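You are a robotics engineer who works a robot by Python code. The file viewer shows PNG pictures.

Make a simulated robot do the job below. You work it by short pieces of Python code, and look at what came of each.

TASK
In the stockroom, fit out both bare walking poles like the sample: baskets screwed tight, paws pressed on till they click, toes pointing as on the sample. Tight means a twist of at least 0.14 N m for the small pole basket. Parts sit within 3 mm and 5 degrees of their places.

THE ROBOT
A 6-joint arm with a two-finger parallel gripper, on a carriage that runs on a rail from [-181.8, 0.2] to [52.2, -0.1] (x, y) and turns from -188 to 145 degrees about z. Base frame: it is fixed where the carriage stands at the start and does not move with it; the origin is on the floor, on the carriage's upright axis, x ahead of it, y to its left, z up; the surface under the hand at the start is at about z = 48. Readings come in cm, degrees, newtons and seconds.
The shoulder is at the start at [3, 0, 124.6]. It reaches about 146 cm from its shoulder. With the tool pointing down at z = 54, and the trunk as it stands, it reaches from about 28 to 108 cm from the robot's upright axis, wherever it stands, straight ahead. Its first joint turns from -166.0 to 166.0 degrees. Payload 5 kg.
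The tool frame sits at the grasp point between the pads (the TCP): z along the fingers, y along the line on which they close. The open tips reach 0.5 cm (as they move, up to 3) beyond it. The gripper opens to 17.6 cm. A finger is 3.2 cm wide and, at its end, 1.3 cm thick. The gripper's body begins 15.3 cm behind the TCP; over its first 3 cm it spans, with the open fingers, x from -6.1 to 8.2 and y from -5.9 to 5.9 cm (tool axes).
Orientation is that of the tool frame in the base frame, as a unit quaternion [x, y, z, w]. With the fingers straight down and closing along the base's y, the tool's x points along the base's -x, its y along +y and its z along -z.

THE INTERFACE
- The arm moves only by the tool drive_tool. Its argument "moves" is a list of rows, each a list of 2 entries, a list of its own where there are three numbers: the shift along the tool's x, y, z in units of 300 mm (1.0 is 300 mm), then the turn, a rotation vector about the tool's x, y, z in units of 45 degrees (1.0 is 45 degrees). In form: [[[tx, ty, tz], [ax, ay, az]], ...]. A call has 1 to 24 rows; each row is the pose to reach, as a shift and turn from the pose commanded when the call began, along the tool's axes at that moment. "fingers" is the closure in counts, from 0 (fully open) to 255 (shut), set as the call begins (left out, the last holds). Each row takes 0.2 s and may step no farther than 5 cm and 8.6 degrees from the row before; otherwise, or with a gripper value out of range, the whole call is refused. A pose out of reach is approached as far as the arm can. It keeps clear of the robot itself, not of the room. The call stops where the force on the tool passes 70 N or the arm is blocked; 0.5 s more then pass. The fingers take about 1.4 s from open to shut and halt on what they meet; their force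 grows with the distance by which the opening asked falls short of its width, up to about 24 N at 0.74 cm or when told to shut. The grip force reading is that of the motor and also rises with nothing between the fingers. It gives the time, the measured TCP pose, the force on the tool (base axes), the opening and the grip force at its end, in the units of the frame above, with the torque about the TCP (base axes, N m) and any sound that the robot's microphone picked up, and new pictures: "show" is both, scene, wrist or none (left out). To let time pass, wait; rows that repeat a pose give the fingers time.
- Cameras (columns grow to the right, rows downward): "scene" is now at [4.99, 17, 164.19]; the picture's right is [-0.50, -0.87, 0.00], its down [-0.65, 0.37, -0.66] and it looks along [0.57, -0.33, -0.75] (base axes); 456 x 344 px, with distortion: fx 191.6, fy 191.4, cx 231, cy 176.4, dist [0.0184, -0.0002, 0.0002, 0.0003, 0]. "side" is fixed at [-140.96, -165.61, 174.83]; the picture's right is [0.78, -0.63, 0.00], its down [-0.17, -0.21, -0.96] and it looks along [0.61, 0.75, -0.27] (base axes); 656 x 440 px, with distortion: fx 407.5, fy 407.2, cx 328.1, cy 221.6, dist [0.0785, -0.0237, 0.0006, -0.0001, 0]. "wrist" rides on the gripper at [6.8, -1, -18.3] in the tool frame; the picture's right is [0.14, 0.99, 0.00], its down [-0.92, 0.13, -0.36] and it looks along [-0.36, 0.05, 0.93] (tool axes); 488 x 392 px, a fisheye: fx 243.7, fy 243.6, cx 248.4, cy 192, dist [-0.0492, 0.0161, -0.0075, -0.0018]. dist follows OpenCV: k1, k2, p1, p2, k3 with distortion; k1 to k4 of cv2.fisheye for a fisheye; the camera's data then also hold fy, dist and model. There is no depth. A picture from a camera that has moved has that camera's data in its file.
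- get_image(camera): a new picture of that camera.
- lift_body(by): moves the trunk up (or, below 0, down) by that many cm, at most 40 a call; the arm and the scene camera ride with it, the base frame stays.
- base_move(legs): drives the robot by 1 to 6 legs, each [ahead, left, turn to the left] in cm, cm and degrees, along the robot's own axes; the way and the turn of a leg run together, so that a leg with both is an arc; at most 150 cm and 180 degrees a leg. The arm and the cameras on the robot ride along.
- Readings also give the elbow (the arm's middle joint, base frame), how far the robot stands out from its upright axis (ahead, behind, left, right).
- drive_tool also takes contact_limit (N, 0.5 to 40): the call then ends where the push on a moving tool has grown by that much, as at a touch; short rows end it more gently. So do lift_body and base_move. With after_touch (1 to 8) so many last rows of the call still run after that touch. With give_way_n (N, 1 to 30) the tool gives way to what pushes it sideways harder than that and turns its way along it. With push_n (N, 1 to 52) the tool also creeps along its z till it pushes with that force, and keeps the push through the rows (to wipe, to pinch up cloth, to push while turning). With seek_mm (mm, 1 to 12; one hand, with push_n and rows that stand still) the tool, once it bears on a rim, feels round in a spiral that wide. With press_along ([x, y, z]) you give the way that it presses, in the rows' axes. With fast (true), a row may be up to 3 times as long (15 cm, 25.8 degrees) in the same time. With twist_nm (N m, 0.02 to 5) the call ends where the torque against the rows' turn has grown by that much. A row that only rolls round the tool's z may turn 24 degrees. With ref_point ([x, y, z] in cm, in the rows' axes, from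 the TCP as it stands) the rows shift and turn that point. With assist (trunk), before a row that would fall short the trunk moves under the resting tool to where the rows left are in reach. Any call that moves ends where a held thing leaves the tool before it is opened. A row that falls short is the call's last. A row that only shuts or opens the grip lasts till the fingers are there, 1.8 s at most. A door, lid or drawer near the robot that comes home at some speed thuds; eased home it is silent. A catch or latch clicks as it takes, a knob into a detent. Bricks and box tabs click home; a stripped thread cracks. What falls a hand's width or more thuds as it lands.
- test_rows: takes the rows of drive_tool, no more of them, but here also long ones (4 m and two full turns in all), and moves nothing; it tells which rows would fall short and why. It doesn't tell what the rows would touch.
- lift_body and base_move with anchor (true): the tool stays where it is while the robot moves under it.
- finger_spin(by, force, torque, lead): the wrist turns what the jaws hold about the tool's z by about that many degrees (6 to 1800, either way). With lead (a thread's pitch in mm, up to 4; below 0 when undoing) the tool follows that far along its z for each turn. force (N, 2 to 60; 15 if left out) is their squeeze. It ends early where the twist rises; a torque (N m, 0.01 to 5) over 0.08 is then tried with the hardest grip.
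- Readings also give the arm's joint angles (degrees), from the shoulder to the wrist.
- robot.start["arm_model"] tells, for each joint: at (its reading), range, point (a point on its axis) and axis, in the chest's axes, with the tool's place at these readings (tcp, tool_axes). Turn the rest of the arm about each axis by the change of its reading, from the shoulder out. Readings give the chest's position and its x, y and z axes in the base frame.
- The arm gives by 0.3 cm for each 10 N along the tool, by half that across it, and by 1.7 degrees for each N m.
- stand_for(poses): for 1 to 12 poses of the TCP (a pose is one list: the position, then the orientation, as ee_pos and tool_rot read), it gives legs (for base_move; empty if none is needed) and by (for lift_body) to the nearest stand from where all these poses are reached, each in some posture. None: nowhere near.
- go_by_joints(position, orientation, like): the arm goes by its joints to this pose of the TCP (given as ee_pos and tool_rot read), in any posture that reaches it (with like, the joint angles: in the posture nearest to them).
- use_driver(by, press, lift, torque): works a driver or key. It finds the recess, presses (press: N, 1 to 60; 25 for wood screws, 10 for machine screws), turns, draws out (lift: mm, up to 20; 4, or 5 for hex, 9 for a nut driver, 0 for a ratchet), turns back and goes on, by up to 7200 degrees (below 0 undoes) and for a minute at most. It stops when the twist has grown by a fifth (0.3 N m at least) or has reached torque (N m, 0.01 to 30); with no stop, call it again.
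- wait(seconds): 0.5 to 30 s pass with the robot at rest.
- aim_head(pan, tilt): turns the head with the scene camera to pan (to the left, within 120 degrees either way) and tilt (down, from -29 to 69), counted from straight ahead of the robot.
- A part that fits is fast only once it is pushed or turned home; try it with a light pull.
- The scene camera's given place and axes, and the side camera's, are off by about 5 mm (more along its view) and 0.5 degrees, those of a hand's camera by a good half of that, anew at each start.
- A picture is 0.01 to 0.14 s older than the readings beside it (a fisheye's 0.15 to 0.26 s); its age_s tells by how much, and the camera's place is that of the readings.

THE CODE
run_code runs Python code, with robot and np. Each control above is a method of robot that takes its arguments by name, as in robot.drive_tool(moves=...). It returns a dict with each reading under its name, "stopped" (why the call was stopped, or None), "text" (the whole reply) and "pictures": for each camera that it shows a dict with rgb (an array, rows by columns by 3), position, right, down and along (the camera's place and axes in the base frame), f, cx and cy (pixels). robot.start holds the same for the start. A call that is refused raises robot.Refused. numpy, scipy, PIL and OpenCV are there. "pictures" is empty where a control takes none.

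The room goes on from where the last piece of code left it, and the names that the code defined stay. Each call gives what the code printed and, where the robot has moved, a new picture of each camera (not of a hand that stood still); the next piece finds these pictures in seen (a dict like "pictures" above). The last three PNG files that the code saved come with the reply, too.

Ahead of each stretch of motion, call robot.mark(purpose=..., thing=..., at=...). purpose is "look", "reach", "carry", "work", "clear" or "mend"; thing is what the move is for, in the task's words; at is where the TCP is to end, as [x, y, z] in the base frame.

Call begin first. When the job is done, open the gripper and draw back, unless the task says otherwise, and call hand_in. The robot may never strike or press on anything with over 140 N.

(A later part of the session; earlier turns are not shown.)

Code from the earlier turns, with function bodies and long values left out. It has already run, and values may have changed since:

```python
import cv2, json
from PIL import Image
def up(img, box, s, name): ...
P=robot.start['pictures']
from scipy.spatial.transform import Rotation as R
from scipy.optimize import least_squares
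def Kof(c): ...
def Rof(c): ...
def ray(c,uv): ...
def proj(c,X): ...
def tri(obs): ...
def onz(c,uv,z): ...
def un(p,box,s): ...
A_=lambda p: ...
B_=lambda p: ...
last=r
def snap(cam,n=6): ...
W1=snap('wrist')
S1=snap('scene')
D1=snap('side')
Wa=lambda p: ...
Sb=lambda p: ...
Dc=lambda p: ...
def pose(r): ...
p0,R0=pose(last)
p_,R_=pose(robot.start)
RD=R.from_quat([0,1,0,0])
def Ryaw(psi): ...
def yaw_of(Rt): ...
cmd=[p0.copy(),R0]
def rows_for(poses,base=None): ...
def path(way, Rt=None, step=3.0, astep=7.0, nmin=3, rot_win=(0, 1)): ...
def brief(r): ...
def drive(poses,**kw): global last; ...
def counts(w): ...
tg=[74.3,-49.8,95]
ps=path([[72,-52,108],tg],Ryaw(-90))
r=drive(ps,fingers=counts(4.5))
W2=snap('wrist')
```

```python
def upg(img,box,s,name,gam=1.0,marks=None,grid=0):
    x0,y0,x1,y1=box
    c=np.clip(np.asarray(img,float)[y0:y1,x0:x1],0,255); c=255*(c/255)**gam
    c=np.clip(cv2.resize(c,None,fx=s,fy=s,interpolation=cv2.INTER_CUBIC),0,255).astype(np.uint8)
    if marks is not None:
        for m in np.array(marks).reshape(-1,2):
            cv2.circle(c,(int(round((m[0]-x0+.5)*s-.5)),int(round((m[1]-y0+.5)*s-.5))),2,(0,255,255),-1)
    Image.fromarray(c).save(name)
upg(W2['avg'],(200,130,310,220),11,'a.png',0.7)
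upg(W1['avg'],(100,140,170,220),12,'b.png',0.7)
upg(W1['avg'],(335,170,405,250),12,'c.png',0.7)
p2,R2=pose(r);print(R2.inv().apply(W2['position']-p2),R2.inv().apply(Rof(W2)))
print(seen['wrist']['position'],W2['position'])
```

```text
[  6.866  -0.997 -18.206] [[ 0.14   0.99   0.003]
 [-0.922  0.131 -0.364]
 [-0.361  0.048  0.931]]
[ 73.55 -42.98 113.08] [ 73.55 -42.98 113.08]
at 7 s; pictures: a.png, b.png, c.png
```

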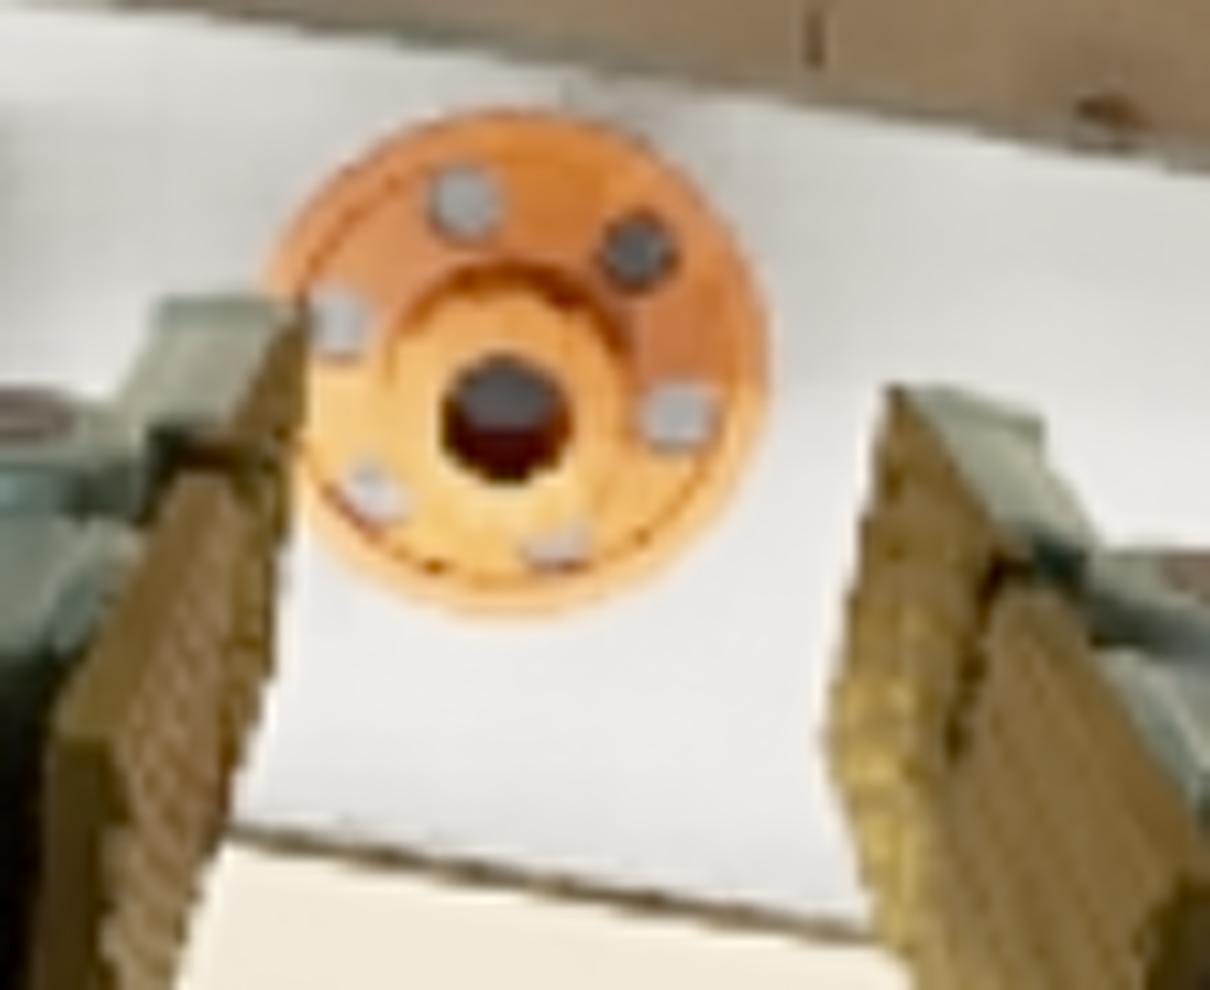

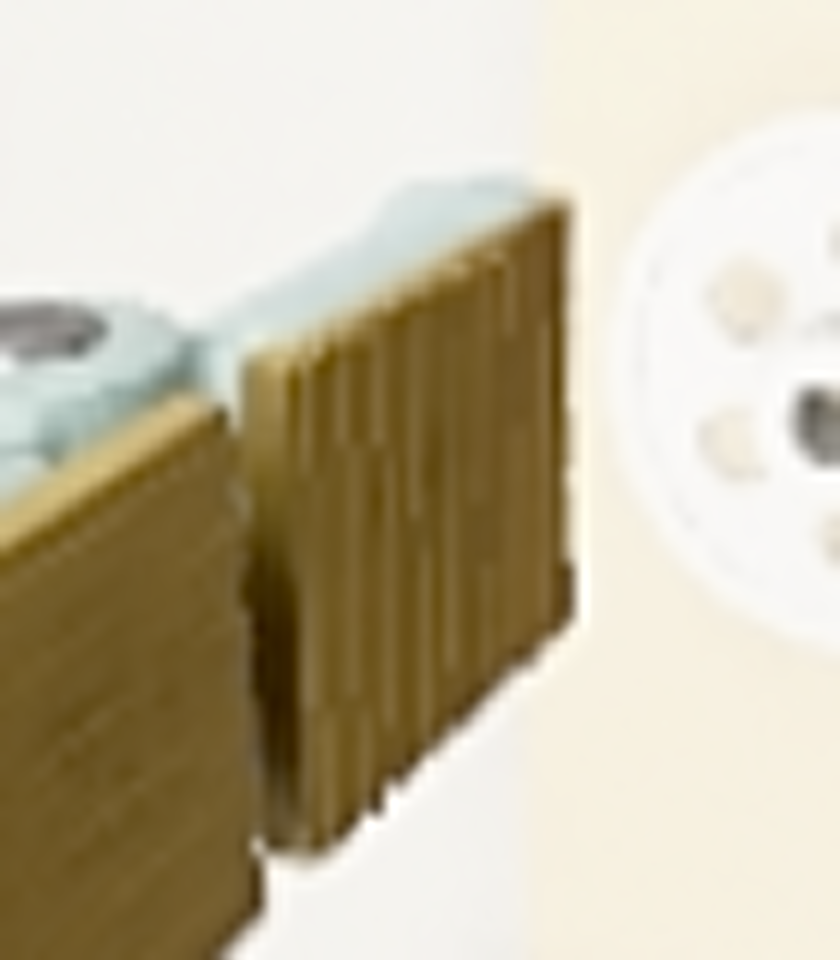

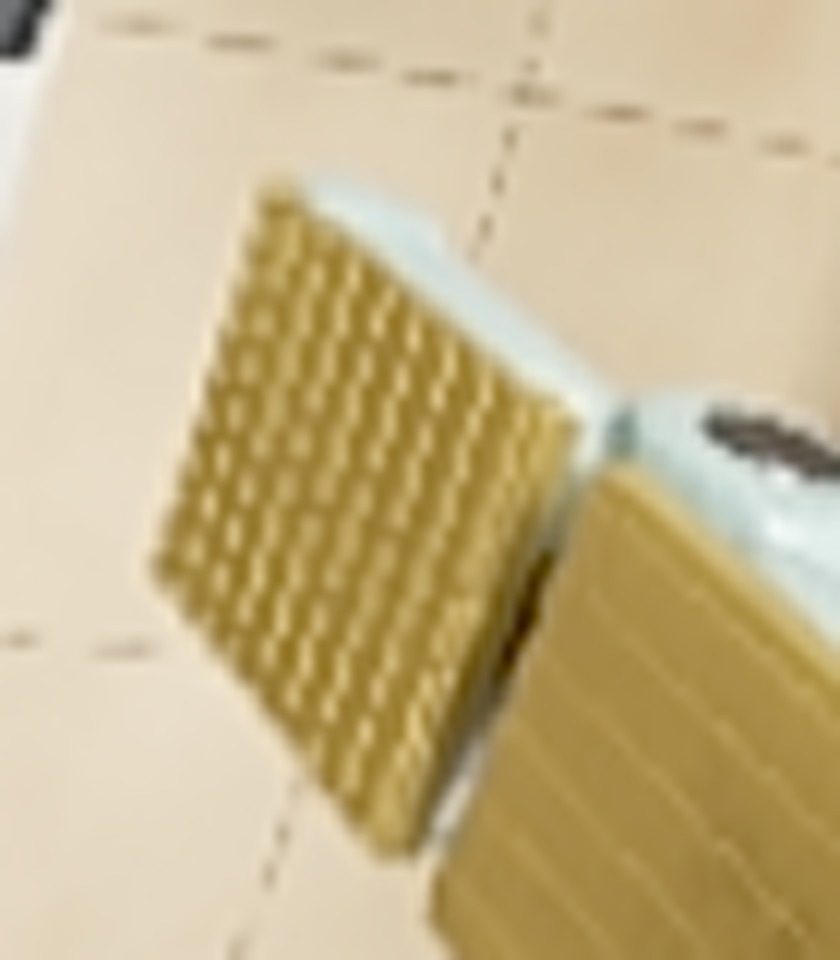

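```python
def orth(M):
    U,_,V=np.linalg.svd(M); return U@V
CT=dict(W2); CT['position']=np.array([6.85,-1.0,-18.25]); M=orth(np.array([[.139,.990,0.0],[-.923,.130,-.363],[-.360,.0505,.932]]))
CT['right'],CT['down'],CT['along']=M
def ony(c,uv,y): d=ray(c,uv); return c['position']+d*(y-c['position'][1])/d[1]
La=lambda p:un(p,(100,140),12); Ra=lambda p:un(p,(335,170),12); Ma=lambda p:un(p,(200,130),11)
fo={'L+':La((570,197)),'L-':La((576,620)),'R+':Ra((268,178)),'R-':Ra((150,575)),'Lb+':La((290,355)),'Lb-':La((315,862)),'Rb+':Ra((560,420)),'Rb-':Ra((388,862))}
for k,v in fo.items(): print(k,ony(CT,v,-8.8 if k[0]=='L' else 8.8))
fc={'L+':Ma((308,305)),'L-':Ma((278,672)),'R+':Ma((886,385)),'R-':Ma((820,742))}
for k,v in fc.items(): print(k,ony(CT,v,-2.26 if k[0]=='L' else 2.26),onz(CT,v,2.9))
F=lambda p:un(p,(0,0),2.5)
cor={'b1':(un((414,873),(295,150),16),Ma((507,420))),
'cap1':(Wa((731,240)),F((501,636))),'cap2':(Wa((667,558)),F((741,669))),'boardc':(Wa((745,735)),F((929,572))),'w2':(Wa((453,600)),F((762,761))),'peg':(Wa((693,388)),F((623,634))),'post':((336,77),F((164,437)))}
for k,(a,b) in cor.items(): print(k,tri([(W1,np.array(a,float)),(W2,b)]))
```

```text
L+ [ 1.7   -8.8    0.315]
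L- [-1.535 -8.8    0.46 ]
R+ [ 1.964  8.8   -0.586]
R- [-1.121  8.8   -0.607]
Lb+ [ 1.808 -8.8   -3.969]
Lb- [-1.375 -8.8   -4.   ]
Rb+ [ 2.056  8.8   -4.919]
Rb- [-0.951  8.8   -4.825]
L+ [ 1.267 -2.26   4.764] [ 1.719 -2.158  2.9  ]
L- [-3.135 -2.26   7.09 ] [-1.484 -2.052  2.9  ]
R+ [2.211 2.26  0.869] [1.718 2.606 2.9  ]
R- [-0.658  2.26   0.82 ] [-1.477  2.616  2.9  ]
b1 (array([ 73.894, -50.133,  86.889]), [array([-0.7,  0.9]), array([-1.5, -1.2])])
cap1 (array([ 69.658, -61.422,  88.563]), [array([-0.9,  1.3]), array([-1.6, -1.3])])
cap2 (array([ 82.155, -61.777,  88.697]), [array([-0.2,  0.6]), array([-0.7, -0.5])])
boardc (array([ 93.157, -56.614,  85.667]), [array([0., 0.]), array([-0.1, -0. ])])
w2 (array([ 85.823, -69.79 ,  87.856]), [array([-0.1,  0.4]), array([-0.4, -0.3])])
peg (array([ 75.951, -61.656,  86.716]), [array([-0.4,  0.7]), array([-0.9, -0.6])])
post (array([ 50.876, -52.821,  89.887]), [array([-0.6,  0.3]), array([-0.6, -0.6])])
at 7 s; pictures: none, as the robot has not moved
```

```python
C0=np.array([6.85,-1.0,-18.25]); M0=M.copy()
def toolpose_from_cam(c):
    Rc=orth(Rof(c)); Rt=Rc.T@M0   # base<-tool
    return c['position']-Rt@C0, Rt
HE=np.zeros(6)
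def camT(he=None):
    he=HE if he is None else he
    c={k:W2[k] for k in('f','fy','cx','cy','dist','model')}; c['position']=C0+he[:3]
    c['right'],c['down'],c['along']=R.from_rotvec(np.radians(he[3:])).apply(M0); return c
def camB(W,he=None,d=np.zeros(6)):
    p,Rt=toolpose_from_cam(W); p=p+d[:3]; Rt=R.from_rotvec(np.radians(d[3:])).as_matrix()@Rt
    c=camT(he); c['position']=p+Rt@c['position']
    for k in('right','down','along'): c[k]=Rt@c[k]
    return c
views={'W1':W1,'W2':W2}
OBS={k:{'W1':np.array(a,float),'W2':b} for k,(a,b) in cor.items()}
OBS['tc']={'W1':np.array([349.5,122.5]),'W2':F((317,309))}
FING=[(17.6,{k:v for k,v in fo.items() if 'b' not in k}),(4.52,fc)]
def bundle(verbose=True):
    global HE,XP,DV
    vn=list(views); pn=[k for k in OBS if len(OBS[k])>1]
    X0=[tri([(camB(views[v]),uv) for v,uv in OBS[k].items()])[0] for k in pn]
    x0=np.r_[HE,np.zeros(6*len(vn)),np.ravel(X0),[0.3 if w>15 else 2.8 for w,_ in FING],1.6]
    def f(x,show=False):
        he=x[:6]; dv=x[6:6+6*len(vn)].reshape(-1,6); o=6+6*len(vn); X=x[o:o+3*len(pn)].reshape(-1,3); zs=x[o+3*len(pn):-1]; hw=x[-1]
        res=[he[:3]/0.3,he[3:]/0.35,(dv[:,:3]/0.04).ravel(),(dv[:,3:]/0.12).ravel(),[(hw-1.6)/0.03]]
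        cs={v:camB(views[v],he,dv[i]) for i,v in enumerate(vn)}
        for v in vn:
            idx=[i for i,k in enumerate(pn) if v in OBS[k]]
            if not idx: continue
            e=proj(cs[v],X[idx])-np.array([OBS[pn[i]][v] for i in idx]); res.append(e.ravel()/0.4)
            if show: print(v,dv[vn.index(v)],{pn[i]:tuple(np.round(ee,1).tolist()) for i,ee in zip(idx,e)})
        ct=camT(he)
        for (w,d),z in zip(FING,zs):
            e=np.array([proj(ct,[hw if k[1]=='+' else -hw,w/2 if k[0]=='R' else -w/2,z])-uv for k,uv in d.items()]); res.append(e.ravel()/0.5)
            if show: print('w',w,'tipz',round(z,2),e.ravel().round(1))
        return np.concatenate(res)
    s=least_squares(f,x0,loss='soft_l1',f_scale=1.5); x=s.x; HE=x[:6].copy(); o=6+6*len(vn)
    sd=np.sqrt(np.diag(np.linalg.inv(s.jac.T@s.jac)))
    DV=dict(zip(vn,x[6:o].reshape(-1,6))); XP=dict(zip(pn,x[o:o+3*len(pn)].reshape(-1,3)))
    print('HE',HE,'sd',sd[:6],'hw',x[-1])
    if verbose:
        f(x,True)
    for i,k in enumerate(pn): print(k,XP[k],sd[o+3*i:o+3*i+3])
def cv(v): return camB(views[v],HE,DV.get(v,np.zeros(6)))
bundle()
```

```text
HE [-0.346 -0.246  0.    -0.036  0.199  0.002] sd [0.086 0.081 0.3   0.19  0.251 0.133] hw 1.5695197394362566
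W1 [ 0.002 -0.011 -0.016 -0.03   0.096 -0.026] {'b1': (-0.2, 0.3), 'cap1': (-0.3, 0.6), 'cap2': (0.1, -0.2), 'boardc': (0.1, -0.5), 'w2': (0.1, -0.3), 'peg': (0.1, -0.1), 'post': (-0.0, 0.0), 'tc': (0.1, -0.1)}
W2 [-0.002  0.011  0.016 -0.031 -0.071  0.002] {'b1': (-0.2, -0.1), 'cap1': (-0.4, -0.3), 'cap2': (0.1, 0.1), 'boardc': (0.3, 0.1), 'w2': (0.2, 0.1), 'peg': (0.1, 0.1), 'post': (-0.0, -0.0), 'tc': (0.1, 0.0)}
w 17.6 tipz -0.16 [ 0.3 -0.2 -0.4  0.4  0.  -0.1  0.1 -0.3]
w 4.52 tipz 2.41 [ 1.2  0.1 -0.   0.1 -0.3 -0.1 -0.4  0.2]
b1 [ 73.831 -50.43   87.076] [0.064 0.07  0.394]
cap1 [ 69.635 -61.629  88.747] [0.079 0.095 0.366]
cap2 [ 82.02  -62.026  88.79 ] [0.089 0.102 0.38 ]
boardc [ 93.049 -56.912  85.607] [0.184 0.113 0.439]
w2 [ 85.654 -69.991  87.949] [0.12  0.138 0.407]
peg [ 75.848 -61.878  86.852] [0.072 0.095 0.382]
post [ 51.015 -53.029  90.09 ] [0.117 0.087 0.337]
tc [ 57.902 -47.054  84.629] [0.123 0.088 0.369]
at 7 s; pictures: none, as the robot has not moved
```

```python
def bundle(verbose=True,only=None):
    global HE,XP,DV
    vn=list(views); pn=[k for k in OBS if len(OBS[k])>1]
    X0=[tri([(camB(views[v]),uv) for v,uv in OBS[k].items()])[0] for k in pn]
    x0=np.r_[HE,np.zeros(6*len(vn)),np.ravel(X0),[0.3 if w>15 else 2.8 for w,_ in FING],1.6]
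    def f(x,show=False):
        he=x[:6]; dv=x[6:6+6*len(vn)].reshape(-1,6); o=6+6*len(vn); X=x[o:o+3*len(pn)].reshape(-1,3); zs=x[o+3*len(pn):-1]; hw=x[-1]
        res=[he[:3]/[.3,.3,.5],he[3:]/0.35,(dv[:,:3]/0.04).ravel(),(dv[:,3:]/0.12).ravel(),[(hw-1.6)/0.03,(zs[0]-0.45)/0.07]]
        cs={v:camB(views[v],he,dv[i]) for i,v in enumerate(vn)}
        for v in vn:
            idx=[i for i,k in enumerate(pn) if v in OBS[k]]
            if not idx: continue
            e=proj(cs[v],X[idx])-np.array([OBS[pn[i]][v] for i in idx]); res.append(e.ravel()/0.4)
            if show: print(v,dv[vn.index(v)],{pn[i]:tuple(np.round(ee,1).tolist()) for i,ee in zip(idx,e) if np.abs(ee).max()>0.45})
        ct=camT(he)
        for (w,d),z in zip(FING,zs):
            e=np.array([proj(ct,[hw if k[1]=='+' else -hw,w/2 if k[0]=='R' else -w/2,z])-uv for k,uv in d.items()]); res.append(e.ravel()/0.5)
            if show: print('w',w,'tipz',round(z,2),e.ravel().round(1))
        return np.concatenate(res)
    s=least_squares(f,x0,loss='soft_l1',f_scale=1.5); x=s.x; HE=x[:6].copy(); o=6+6*len(vn)
    sd=np.sqrt(np.diag(np.linalg.inv(s.jac.T@s.jac)))
    DV=dict(zip(vn,x[6:o].reshape(-1,6))); XP=dict(zip(pn,x[o:o+3*len(pn)].reshape(-1,3)))
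    print('HE',HE,'sd',sd[:6],'hw',x[-1])
    if verbose: f(x,True)
    for i,k in enumerate(pn):
        if only is None or k.startswith(only): print(k,XP[k],sd[o+3*i:o+3*i+3])
Ba=lambda p:un(p,(295,150),16)
OBS['h1']={'W1':Ba((515,768)),'W2':Ma((464,203))}
OBS['h2']={'W1':Ba((420,662)),'W2':Ma((332,325))}
OBS['h3']={'W1':Ba((277,702)),'W2':Ma((371,488))}
OBS['h4']={'W1':Ba((224,846)),'W2':Ma((553,535))}
OBS['h5']={'W1':Ba((318,950)),'W2':Ma((680,418))}
bundle()
# hub top radius, rim radius
c=cv('W2')
for p in [(388,390),(628,410),(510,295)]: print('hub',np.linalg.norm(onz(c,Ma(p),XP['b1'][2])-XP['b1']))
for p in [(440,420),(574,420),(507,354),(507,487)]: print('hole',onz(c,Ma(p),XP['b1'][2])-XP['b1'])
def blob_edge(W,seed,fn,thr,win=45,s=6):
    x0,y0=int(max(0,seed[0]-win)),int(max(0,seed[1]-win)); a=W['avg'][y0:y0+2*win,x0:x0+2*win]
    g=cv2.resize(fn(a),None,fx=s,fy=s,interpolation=cv2.INTER_CUBIC); m=(g>thr).astype(np.uint8)
    cs,_=cv2.findContours(m,cv2.RETR_EXTERNAL,cv2.CHAIN_APPROX_NONE)
    sp=((seed[0]-x0+.5)*s,(seed[1]-y0+.5)*s); k=max(cs,key=lambda k:cv2.pointPolygonTest(k,(float(sp[0]),float(sp[1])),True))
    return (k.reshape(-1,2)+.5)/s-.5+[x0,y0]
org=lambda a:a[...,0]-a[...,2]
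e1=blob_edge(W1,(318,200),org,85,18); e2=blob_edge(W2,(247,163),org,70,26); e2=e2[e2[:,0]>230]
def ff(x): return np.concatenate([np.linalg.norm(onz(cv(v),e,x[2])[:,:2]-x[:2],axis=1)-x[3] for v,e in(('W1',e1),('W2',e2))])
s=least_squares(ff,[73.8,-50.4,84.6,2.8],loss='soft_l1',f_scale=.05);print('rim',s.x,np.std(s.fun))
```

```text
HE [-0.336 -0.246  0.594 -0.036  0.173  0.011] sd [0.085 0.081 0.092 0.191 0.248 0.133] hw 1.5699050900766796
W1 [ 0.004 -0.013 -0.016 -0.032  0.092 -0.061] {'cap1': (-0.3, 0.6), 'boardc': (0.1, -0.6)}
W2 [-0.004  0.013  0.016 -0.033 -0.073  0.028] {}
w 17.6 tipz 0.44 [ 0.3 -0.1 -0.3  0.4  0.  -0.1  0.1 -0.3]
w 4.52 tipz 3.0 [ 1.2  0.1 -0.   0.2 -0.3 -0.1 -0.4  0.2]
b1 [ 73.831 -50.432  86.493] [0.063 0.069 0.246]
cap1 [ 69.636 -61.634  88.16 ] [0.078 0.093 0.205]
cap2 [ 82.029 -62.039  88.19 ] [0.089 0.102 0.227]
boardc [ 93.08 -56.93  84.98] [0.183 0.112 0.31 ]
w2 [ 85.667 -70.012  87.349] [0.12  0.138 0.266]
peg [ 75.852 -61.886  86.262] [0.073 0.095 0.229]
post [ 51.035 -53.028  89.522] [0.114 0.087 0.163]
tc [ 57.919 -47.06   84.072] [0.121 0.088 0.211]
h1 [ 73.099 -48.672  84.485] [0.066 0.069 0.276]
h2 [ 71.88  -50.206  84.458] [0.067 0.07  0.258]
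h3 [ 72.535 -51.931  84.61 ] [0.066 0.072 0.253]
h4 [ 74.548 -52.19   84.544] [0.068 0.075 0.266]
h5 [ 75.725 -50.672  84.586] [0.068 0.071 0.276]
hub 1.218477613805975
hub 1.232216131453453
hub 1.2823267821182802
hole [-0.653 -0.103  0.   ]
hole [0.681 0.086 0.   ]
hole [-0.079  0.67   0.   ]
hole [ 0.111 -0.708  0.   ]
rim [ 73.826 -50.42   84.544   2.818] 0.2472797525280435
at 7 s; pictures: none, as the robot has not moved
```

```python
def view_pose(v):
    p,Rt=toolpose_from_cam(views[v]); d=DV.get(v,np.zeros(6)); return p+d[:3],R.from_rotvec(np.radians(d[3:]))*R.from_matrix(Rt)
pv,Rv=view_pose('W2'); print(pv,Rv.apply([0,0,1]),yaw_of(Rv))
cmd[0]=(pv+p2)/2; cmd[1]=R.concatenate([Rv,R2]).mean()
tg=[73.83,-50.43,88.05]
robot.mark(purpose="reach",thing="small pole basket",at=tg)
r=drive(path([tg],Ryaw(-90),step=1.8))
W3=snap('wrist'); views['W3']=W3
print(view_pose('W3')[0])
upg(W3['avg'],(200,130,310,220),11,'a.png',0.7,marks=proj(cv('W3'),np.array([XP[k] for k in('b1','h1','h2','h3','h4','h5')])))
```

```text
[ 74.421 -49.812  94.838] [-0.006 -0.    -1.   ] -89.94302159836845
t 8.5 pos [ 73.83 -50.41  88.16] yaw -90.0 zax [-0.001 -0.001 -1.   ] F [0.2, -1.2, -0.5] T [0.02, 0.01, -0.02] w 4.52 g 0.1 j7 19.7 stopped None
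   > joints allow a turn about the tool's z of: [220.0, -230.0]
[ 73.675 -50.503  87.949]
at 9 s; pictures: scene, wrist, side, a.png
```

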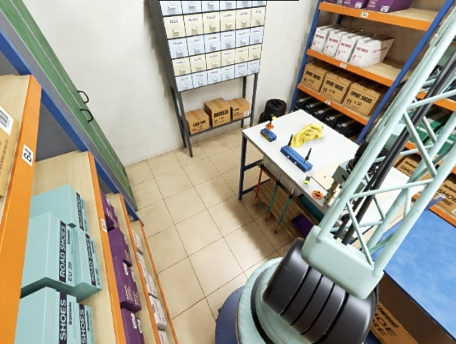

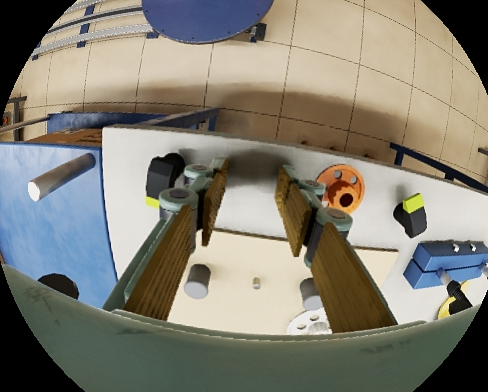

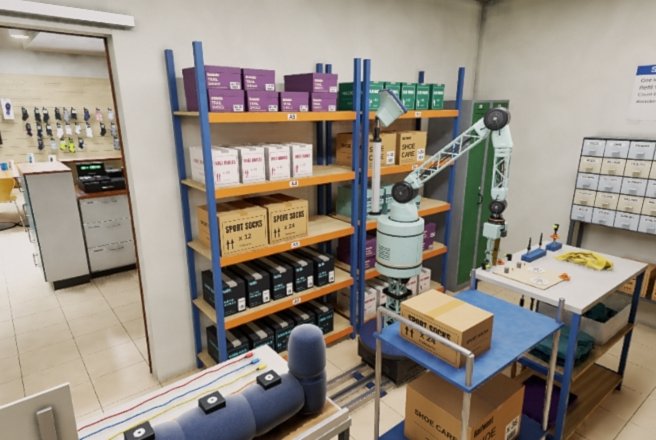

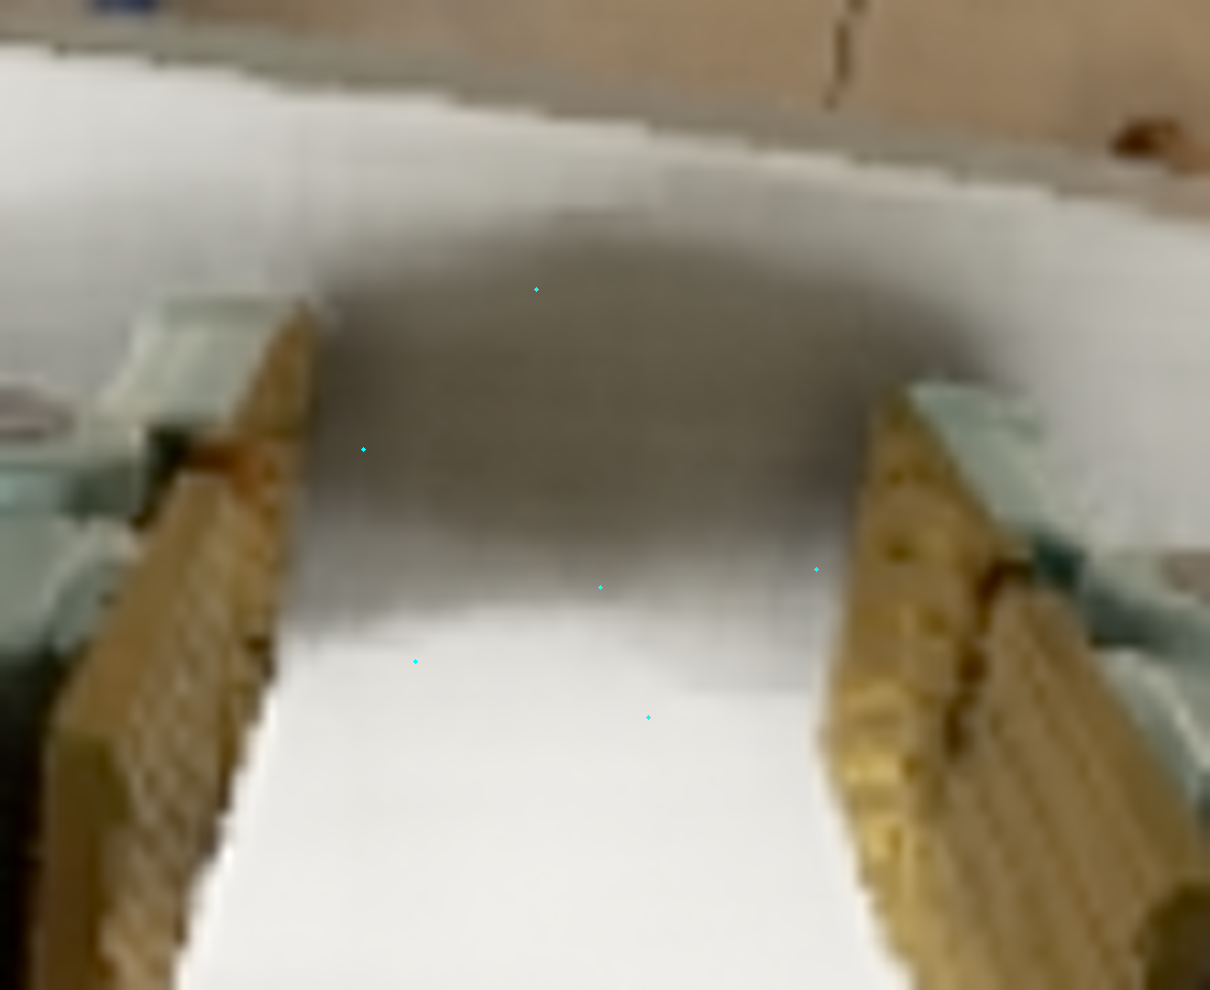

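```python
print(r['text'])
upg(W3['avg'],(0,100,488,350),3,'a.png',0.8)
upg(W3['avg'],(300,150,380,225),13,'b.png',0.8)
upg(W2['avg'],(0,100,488,350),3,'c.png',0.8)
```

```text
time: 8.5
ee_pos: [73.83, -50.41, 88.16]
tool_rot: [0.707, 0.707, -0.001, 0.0]
force: [0.2, -1.2, -0.5]
ft_torque: [0.02, 0.01, -0.02]
gripper_width: 4.52
grip_force: 0.1
joint angles: [68.3, 43.9, 0.0, 134.8, 1.3, 1.3, 19.7]
elbow: [72.17, -45.52, 168.35]
joints allow a turn about the tool's z of: [220.0, -230.0]
trunk travel left (down, up): [-21.3, 13.7]
robot x, y, heading: [51.77, -0.04, -0.9]
stands out: [29.6, 256.4, 34.7, 57.1]
chest position: [51.38, -0.03, 124.55]
chest axes: [[0.9999, -0.0123, 0.0], [0.0123, 0.9999, 0.0001], [0.0, -0.0001, 1.0]]
head pan, tilt: [-29.8, 48.7]
at 9 s; pictures: a.png, b.png, c.png
```

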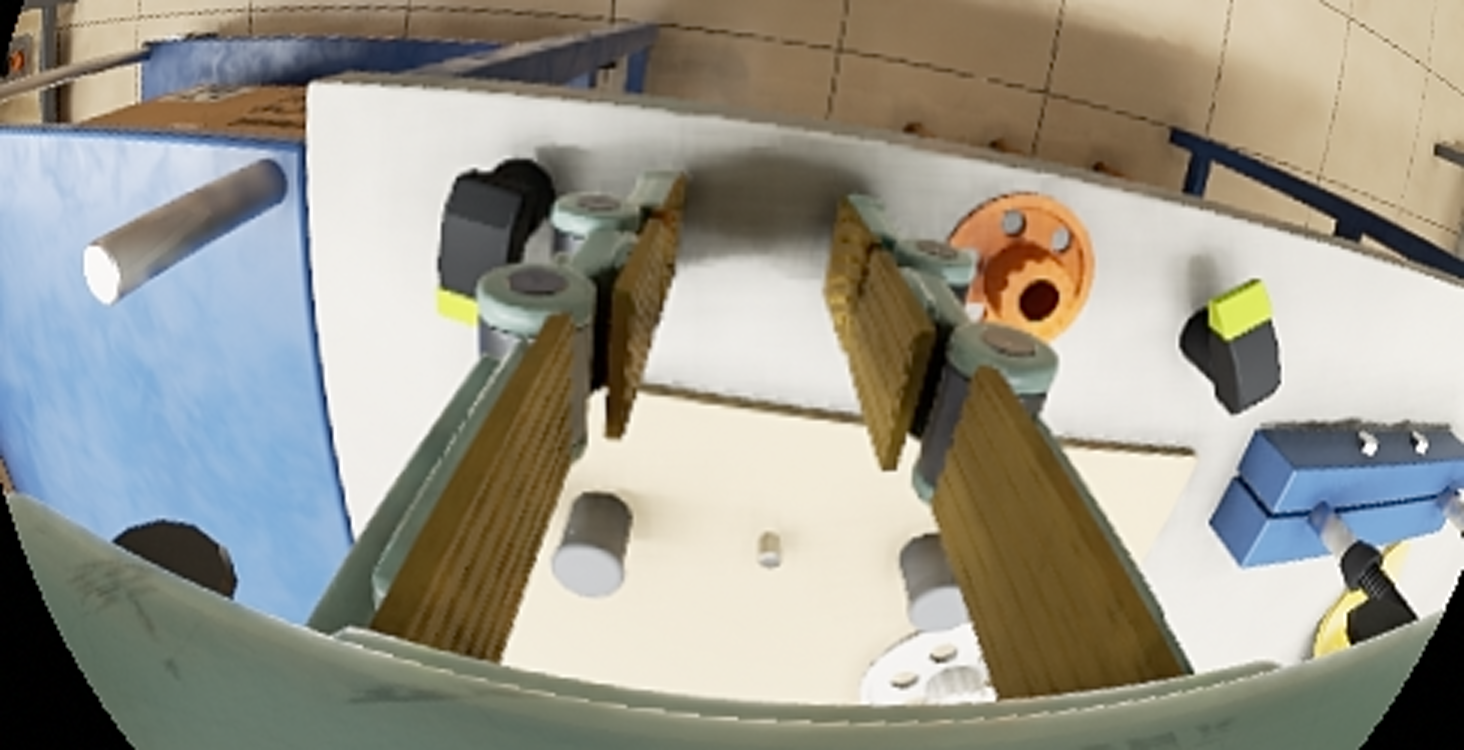

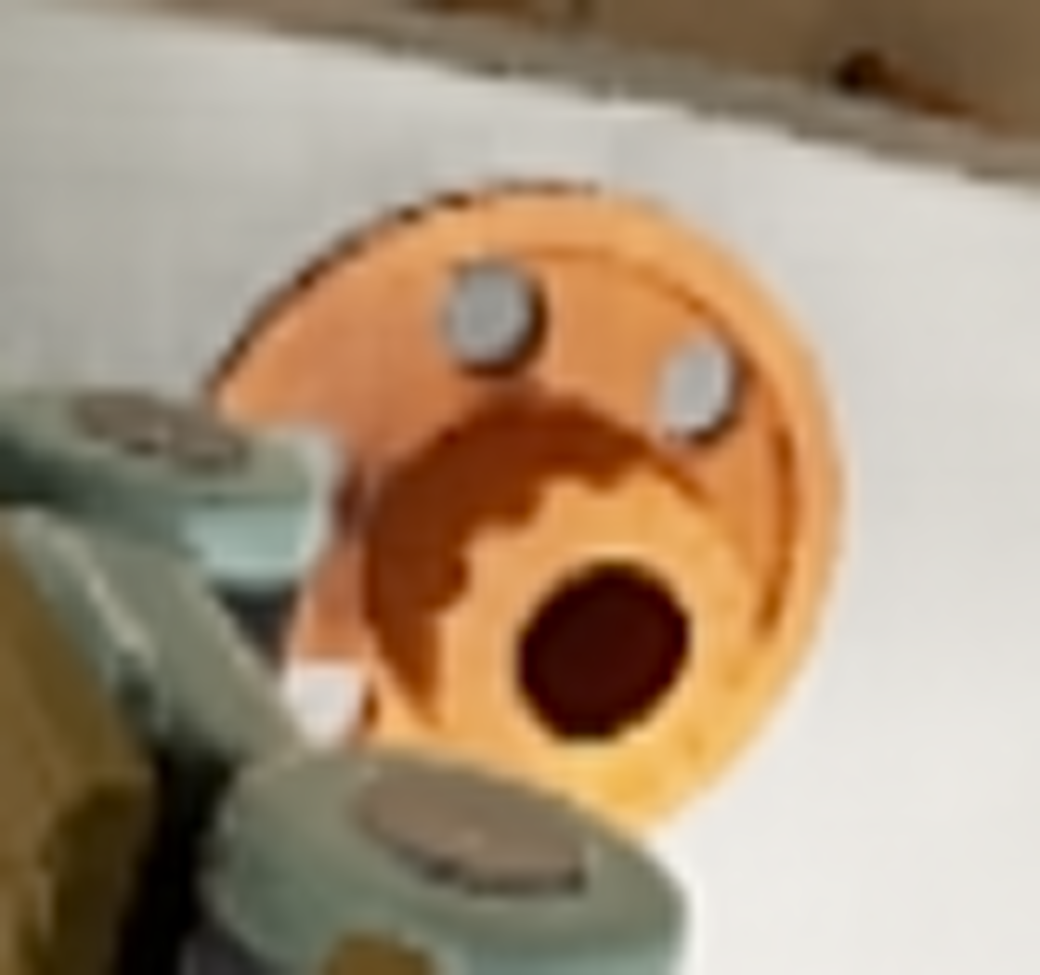

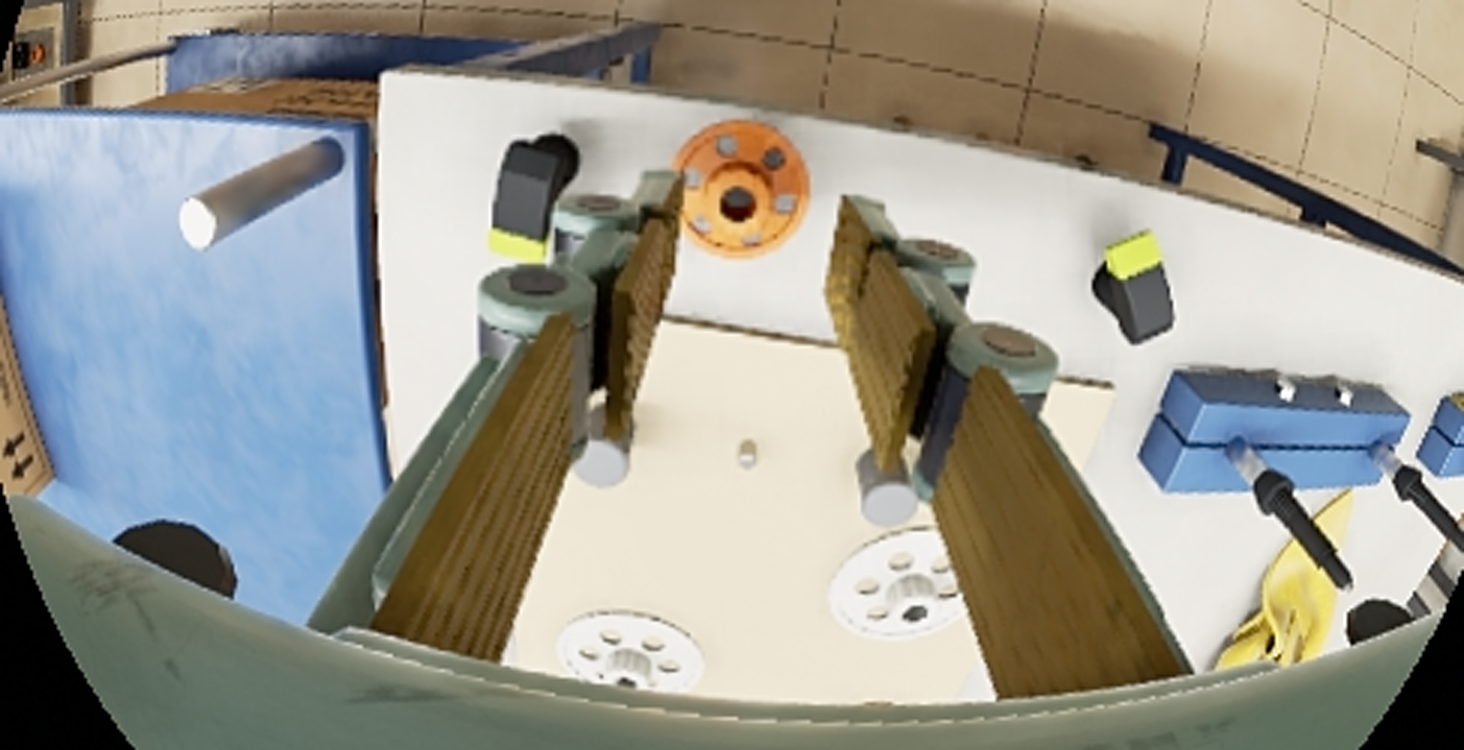

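```python
G=lambda p:un(p,(0,100),3); Hb=lambda p:un(p,(300,150),13)
for k,(a,b) in {'tc':((381,71),(307,83)),'post':((197,223),(102,272)),'boardc':((1114,386),(1195,455)),'peg':((748,460),(769,558)),'cap1':((602,463),(588,571))}.items():
    OBS[k]['W2']=G(a); OBS[k]['W3']=G(b)
OBS['blkc']={'W1':Wa((636,824)),'W2':G((1163,491)),'W3':G((1243,566))}
OBS['blkc2']={'W1':Wa((755,826)),'W2':G((1206,405)),'W3':G((1294,466))}
OBS['bolt']={'W2':G((1286,390)),'W3':G((1369,445))}
bundle()
c=cv('W3')
print(onz(c,Hb((603,652)),XP['b1'][2]))
zd=np.mean([XP['h%d'%i][2] for i in range(1,6)]); print(zd)
rim=[(560,181),(700,228),(800,340),(846,480),(815,640),(740,755),(650,828),(400,214),(280,300)]
Q=onz(c,np.array([Hb(p) for p in rim]),zd)
s=least_squares(lambda x:np.linalg.norm(Q[:,:2]-x[:2],axis=1)-x[2],[82,-50,2.8]);print(s.x,s.fun)
print(onz(c,np.array([Hb((494,318)),Hb((700,390))]),zd))
W3b=snap('wrist'); print(np.abs(W3b['avg']-W3['avg'])[160:220,320:370].mean())
```

```text
HE [-0.277 -0.198  0.605  0.086  0.003  0.013] sd [0.072 0.077 0.09  0.177 0.204 0.13 ] hw 1.5712025065034843
W1 [-0.006 -0.013 -0.02  -0.033  0.135 -0.036] {'cap1': (-0.3, 0.7), 'boardc': (0.1, -1.0), 'blkc2': (-0.2, 0.6)}
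W2 [-0.009 -0.026  0.009 -0.159 -0.095  0.082] {'cap1': (-0.7, 0.0), 'boardc': (0.1, 0.6), 'post': (0.6, -0.1), 'tc': (-0.0, 0.5), 'blkc': (0.8, 0.2), 'blkc2': (-0.4, -1.4)}
W3 [ 0.015  0.046  0.01   0.041  0.035 -0.045] {}
w 17.6 tipz 0.44 [ 0.3 -0.2 -0.3  0.4  0.   0.  -0.  -0.2]
w 4.52 tipz 2.99 [ 1.1  0.1 -0.   0.1 -0.3 -0.1 -0.4  0.2]
b1 [ 73.823 -50.492  86.555] [0.057 0.066 0.204]
cap1 [ 69.644 -61.67   88.316] [0.059 0.087 0.15 ]
cap2 [ 82.022 -62.072  88.275] [0.084 0.095 0.185]
boardc [ 92.935 -56.992  85.083] [0.15  0.105 0.223]
w2 [ 85.66  -70.034  87.468] [0.113 0.125 0.213]
peg [ 75.836 -61.921  86.296] [0.057 0.091 0.167]
post [ 51.04  -53.066  89.446] [0.096 0.077 0.135]
tc [ 57.974 -47.208  84.192] [0.1   0.073 0.163]
h1 [ 73.089 -48.744  84.562] [0.059 0.065 0.227]
h2 [ 71.874 -50.277  84.537] [0.059 0.066 0.213]
h3 [ 72.529 -51.997  84.692] [0.059 0.07  0.208]
h4 [ 74.537 -52.254  84.626] [0.061 0.072 0.218]
h5 [ 75.71  -50.736  84.666] [0.062 0.068 0.225]
blkc [ 97.019 -61.366  87.593] [0.175 0.122 0.211]
blkc2 [ 96.925 -56.045  87.531] [0.189 0.11  0.22 ]
bolt [103.734 -55.547  86.624] [0.62  0.258 0.471]
[ 82.346 -50.751  86.555]
84.61648196434196
[ 82.351 -50.758   2.856] [ 0.025 -0.016 -0.053  0.029  0.028  0.007 -0.025  0.014 -0.01 ]
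[[ 81.705 -49.     84.616]
 [ 83.555 -49.272  84.616]]
0.9171111111111111
at 9 s; pictures: none, as the robot has not moved
```

```python
tg=[82.35,-50.75,90.8]
robot.mark(purpose="mend",thing="small pole basket",at=[82.35,-50.75,88.1])
ps=path([[73.83,-50.43,94],[82.35,-50.75,94.5],tg],Ryaw(-90),step=2.0)
print(np.array([q for q,_ in ps]))
r=drive(ps); print(r['joint angles'])
W4=snap('wrist'); views['W4']=W4; print(view_pose('W4')[0])
upg(W4['avg'],(200,130,310,220),11,'a.png',0.7,marks=proj(cv('W4'),np.array([82.35,-50.75,86.55])))
```

```text
[[ 73.864 -50.431  88.69 ]
 [ 74.16  -50.442  89.936]
 [ 75.083 -50.477  91.427]
 [ 76.481 -50.53   92.487]
 [ 78.144 -50.592  93.054]
 [ 79.9   -50.658  93.095]
 [ 81.525 -50.719  92.46 ]
 [ 82.258 -50.747  91.433]
 [ 82.35  -50.75   90.8  ]]
t 10.7 pos [ 82.38 -50.58  90.88] yaw -90.0 zax [-0.001 -0.001 -1.   ] F [0.1, 0.4, -0.6] T [0.02, -0.02, 0.0] w 4.52 g 0.0 j7 29.3 stopped None
   > joints allow a turn about the tool's z of: [140.0, -200.0]
[60.4, 41.7, 0.0, 130.2, -0.4, 8.1, 29.3]
[ 82.12  -50.621  90.824]
at 11 s; pictures: scene, wrist, side, a.png
```

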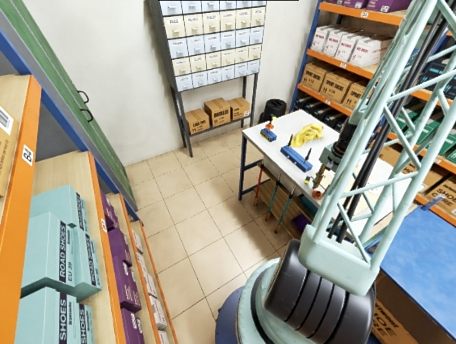

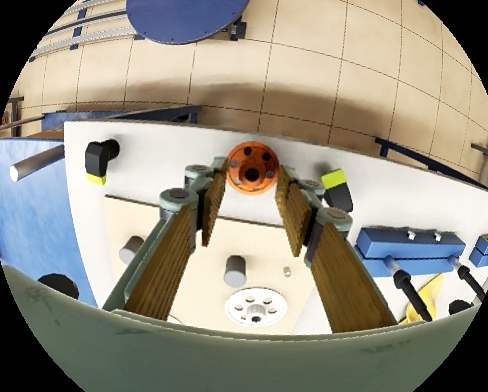

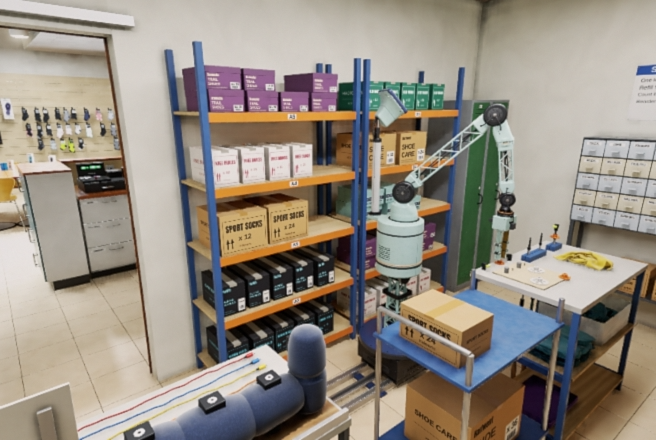

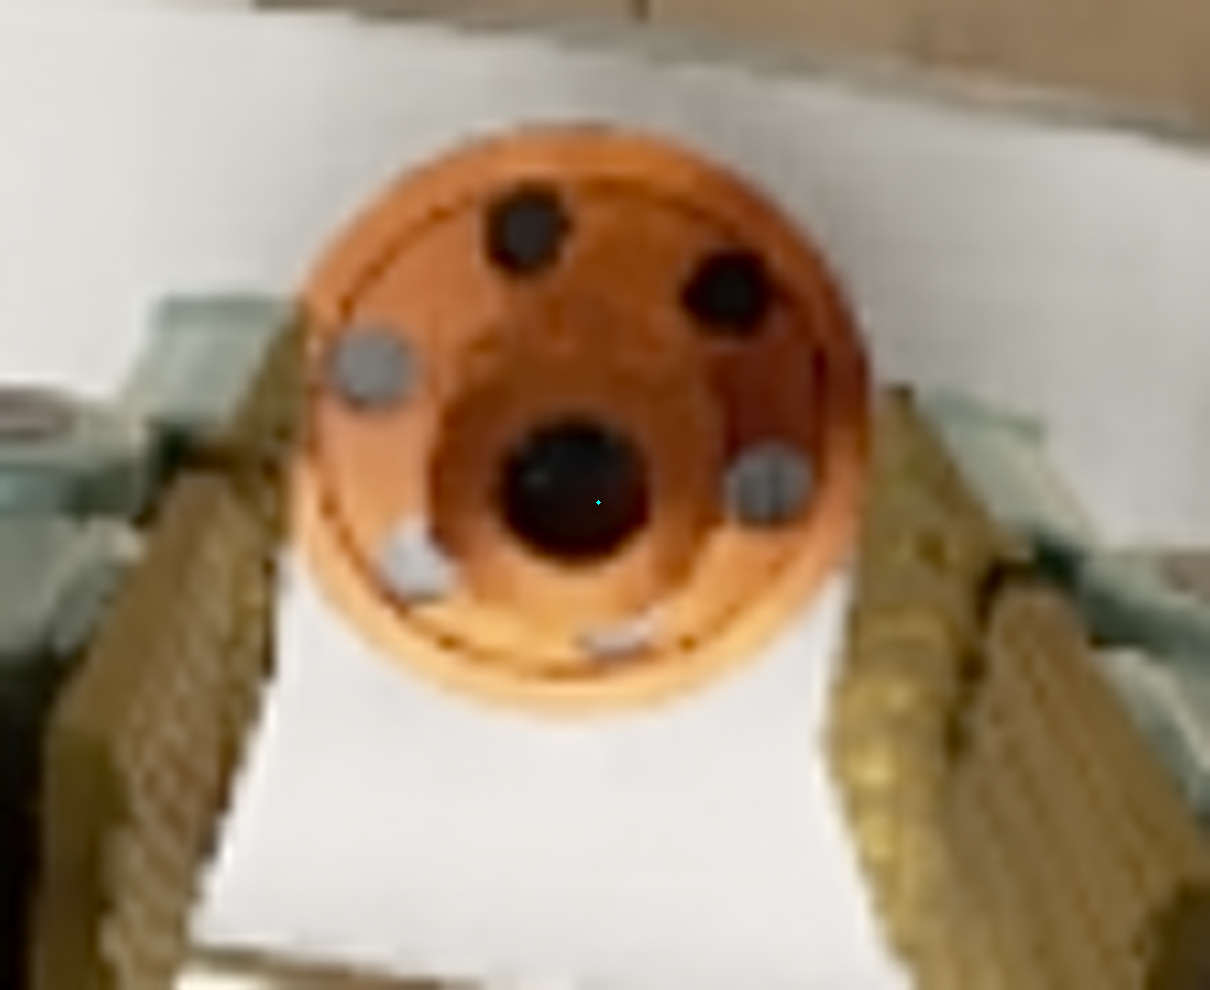

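```python
ct=camT()
h=onz(ct,Ma((574,492)),4.3); print(h)
hs=onz(ct,np.array([Ma(p) for p in [(527,230),(729,292),(768,486),(416,562),(372,368)]]),6.24); s=least_squares(lambda x:np.linalg.norm(hs[:,:2]-x[:2],axis=1)-x[2],[0,0,2]);print(s.x)
W3['r']=None; W4['r']=last; W4['cmd']=[cmd[0].copy(),cmd[1]]
off=(h[:2]+s.x[:2])/2
tg=cmd[0]+cmd[1].apply([off[0],off[1],0]); tg[2]=88.1; print(tg)
robot.mark(purpose="reach",thing="small pole basket",at=list(tg))
r=drive(path([tg],step=1.0),show='wrist')
w=r['pictures']['wrist']; a=w['rgb'][165:195,240:268].astype(float); print('orange',org(a).mean())
if org(a).mean()>40:
    r=drive([(cmd[0],cmd[1])],fingers=255)
W5=snap('wrist'); W5['r']=r; W5['cmd']=[cmd[0].copy(),cmd[1]]
print(toolpose_from_cam(W5)[0])
upg(W5['avg'],(200,130,310,220),11,'a.png',0.7,marks=proj(ct,np.array([[0,0,1.55]])))
```

```text
[-0.077  0.017  4.3  ]
[-0.068  0.009  1.934]
[ 82.363 -50.822  88.1  ]
t 11.9 pos [ 82.36 -50.76  88.33] yaw -90.0 zax [-0.001 -0.001 -1.   ] F [-0.4, 0.3, 6.6] T [0.05, 0.03, 0.02] w 4.52 g 0.1 j7 28.5 stopped None
   > joints allow a turn about the tool's z of: [150.0, -200.0]
orange 63.31071428571428
t 12.9 pos [ 82.38 -50.72  88.33] yaw -90.0 zax [-0.001 -0.001 -1.   ] F [1.3, -0.5, 4.6] T [0.02, -0.01, -0.02] w 2.56 g 23.7 j7 29.2 stopped None
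   > mean force: [-0.26, 0.22, 5.54]
   > joints allow a turn about the tool's z of: [150.0, -200.0]
[ 82.236 -50.884  88.181]
at 13 s; pictures: scene, wrist, side, a.png
```

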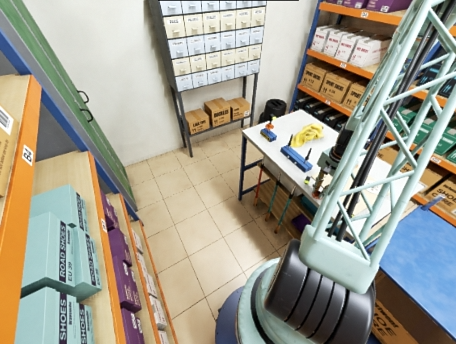

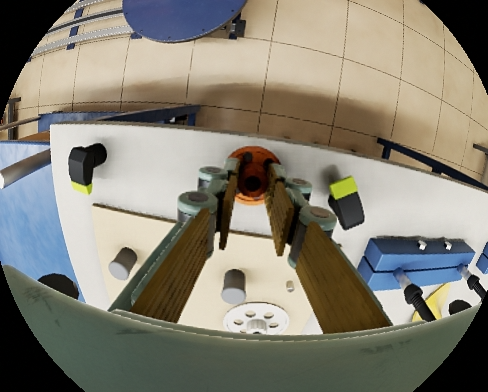

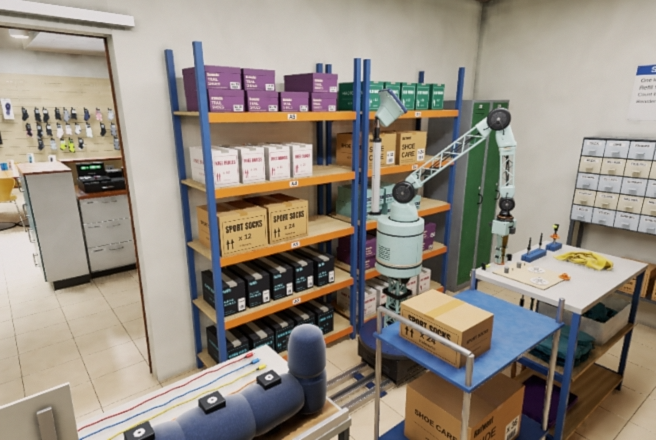

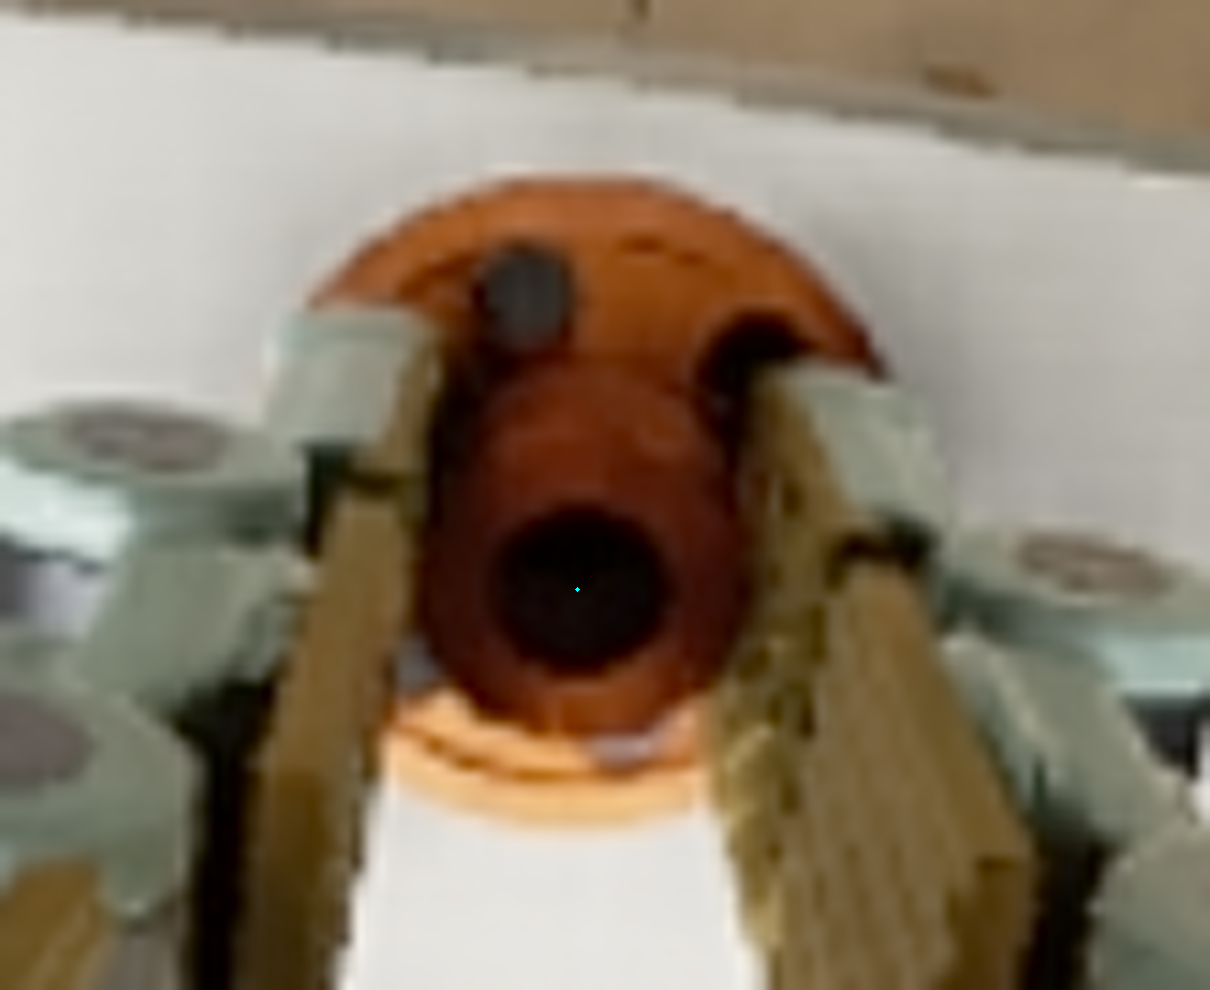

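```python
views['W5']=W5
upg(W2['avg'],(350,165,488,325),7,'a.png',0.6)
upg(W4['avg'],(310,160,488,330),7,'b.png',0.6)
upg(W5['avg'],(310,160,488,330),7,'c.png',0.6)
```

```text
at 13 s; pictures: a.png, b.png, c.png
```

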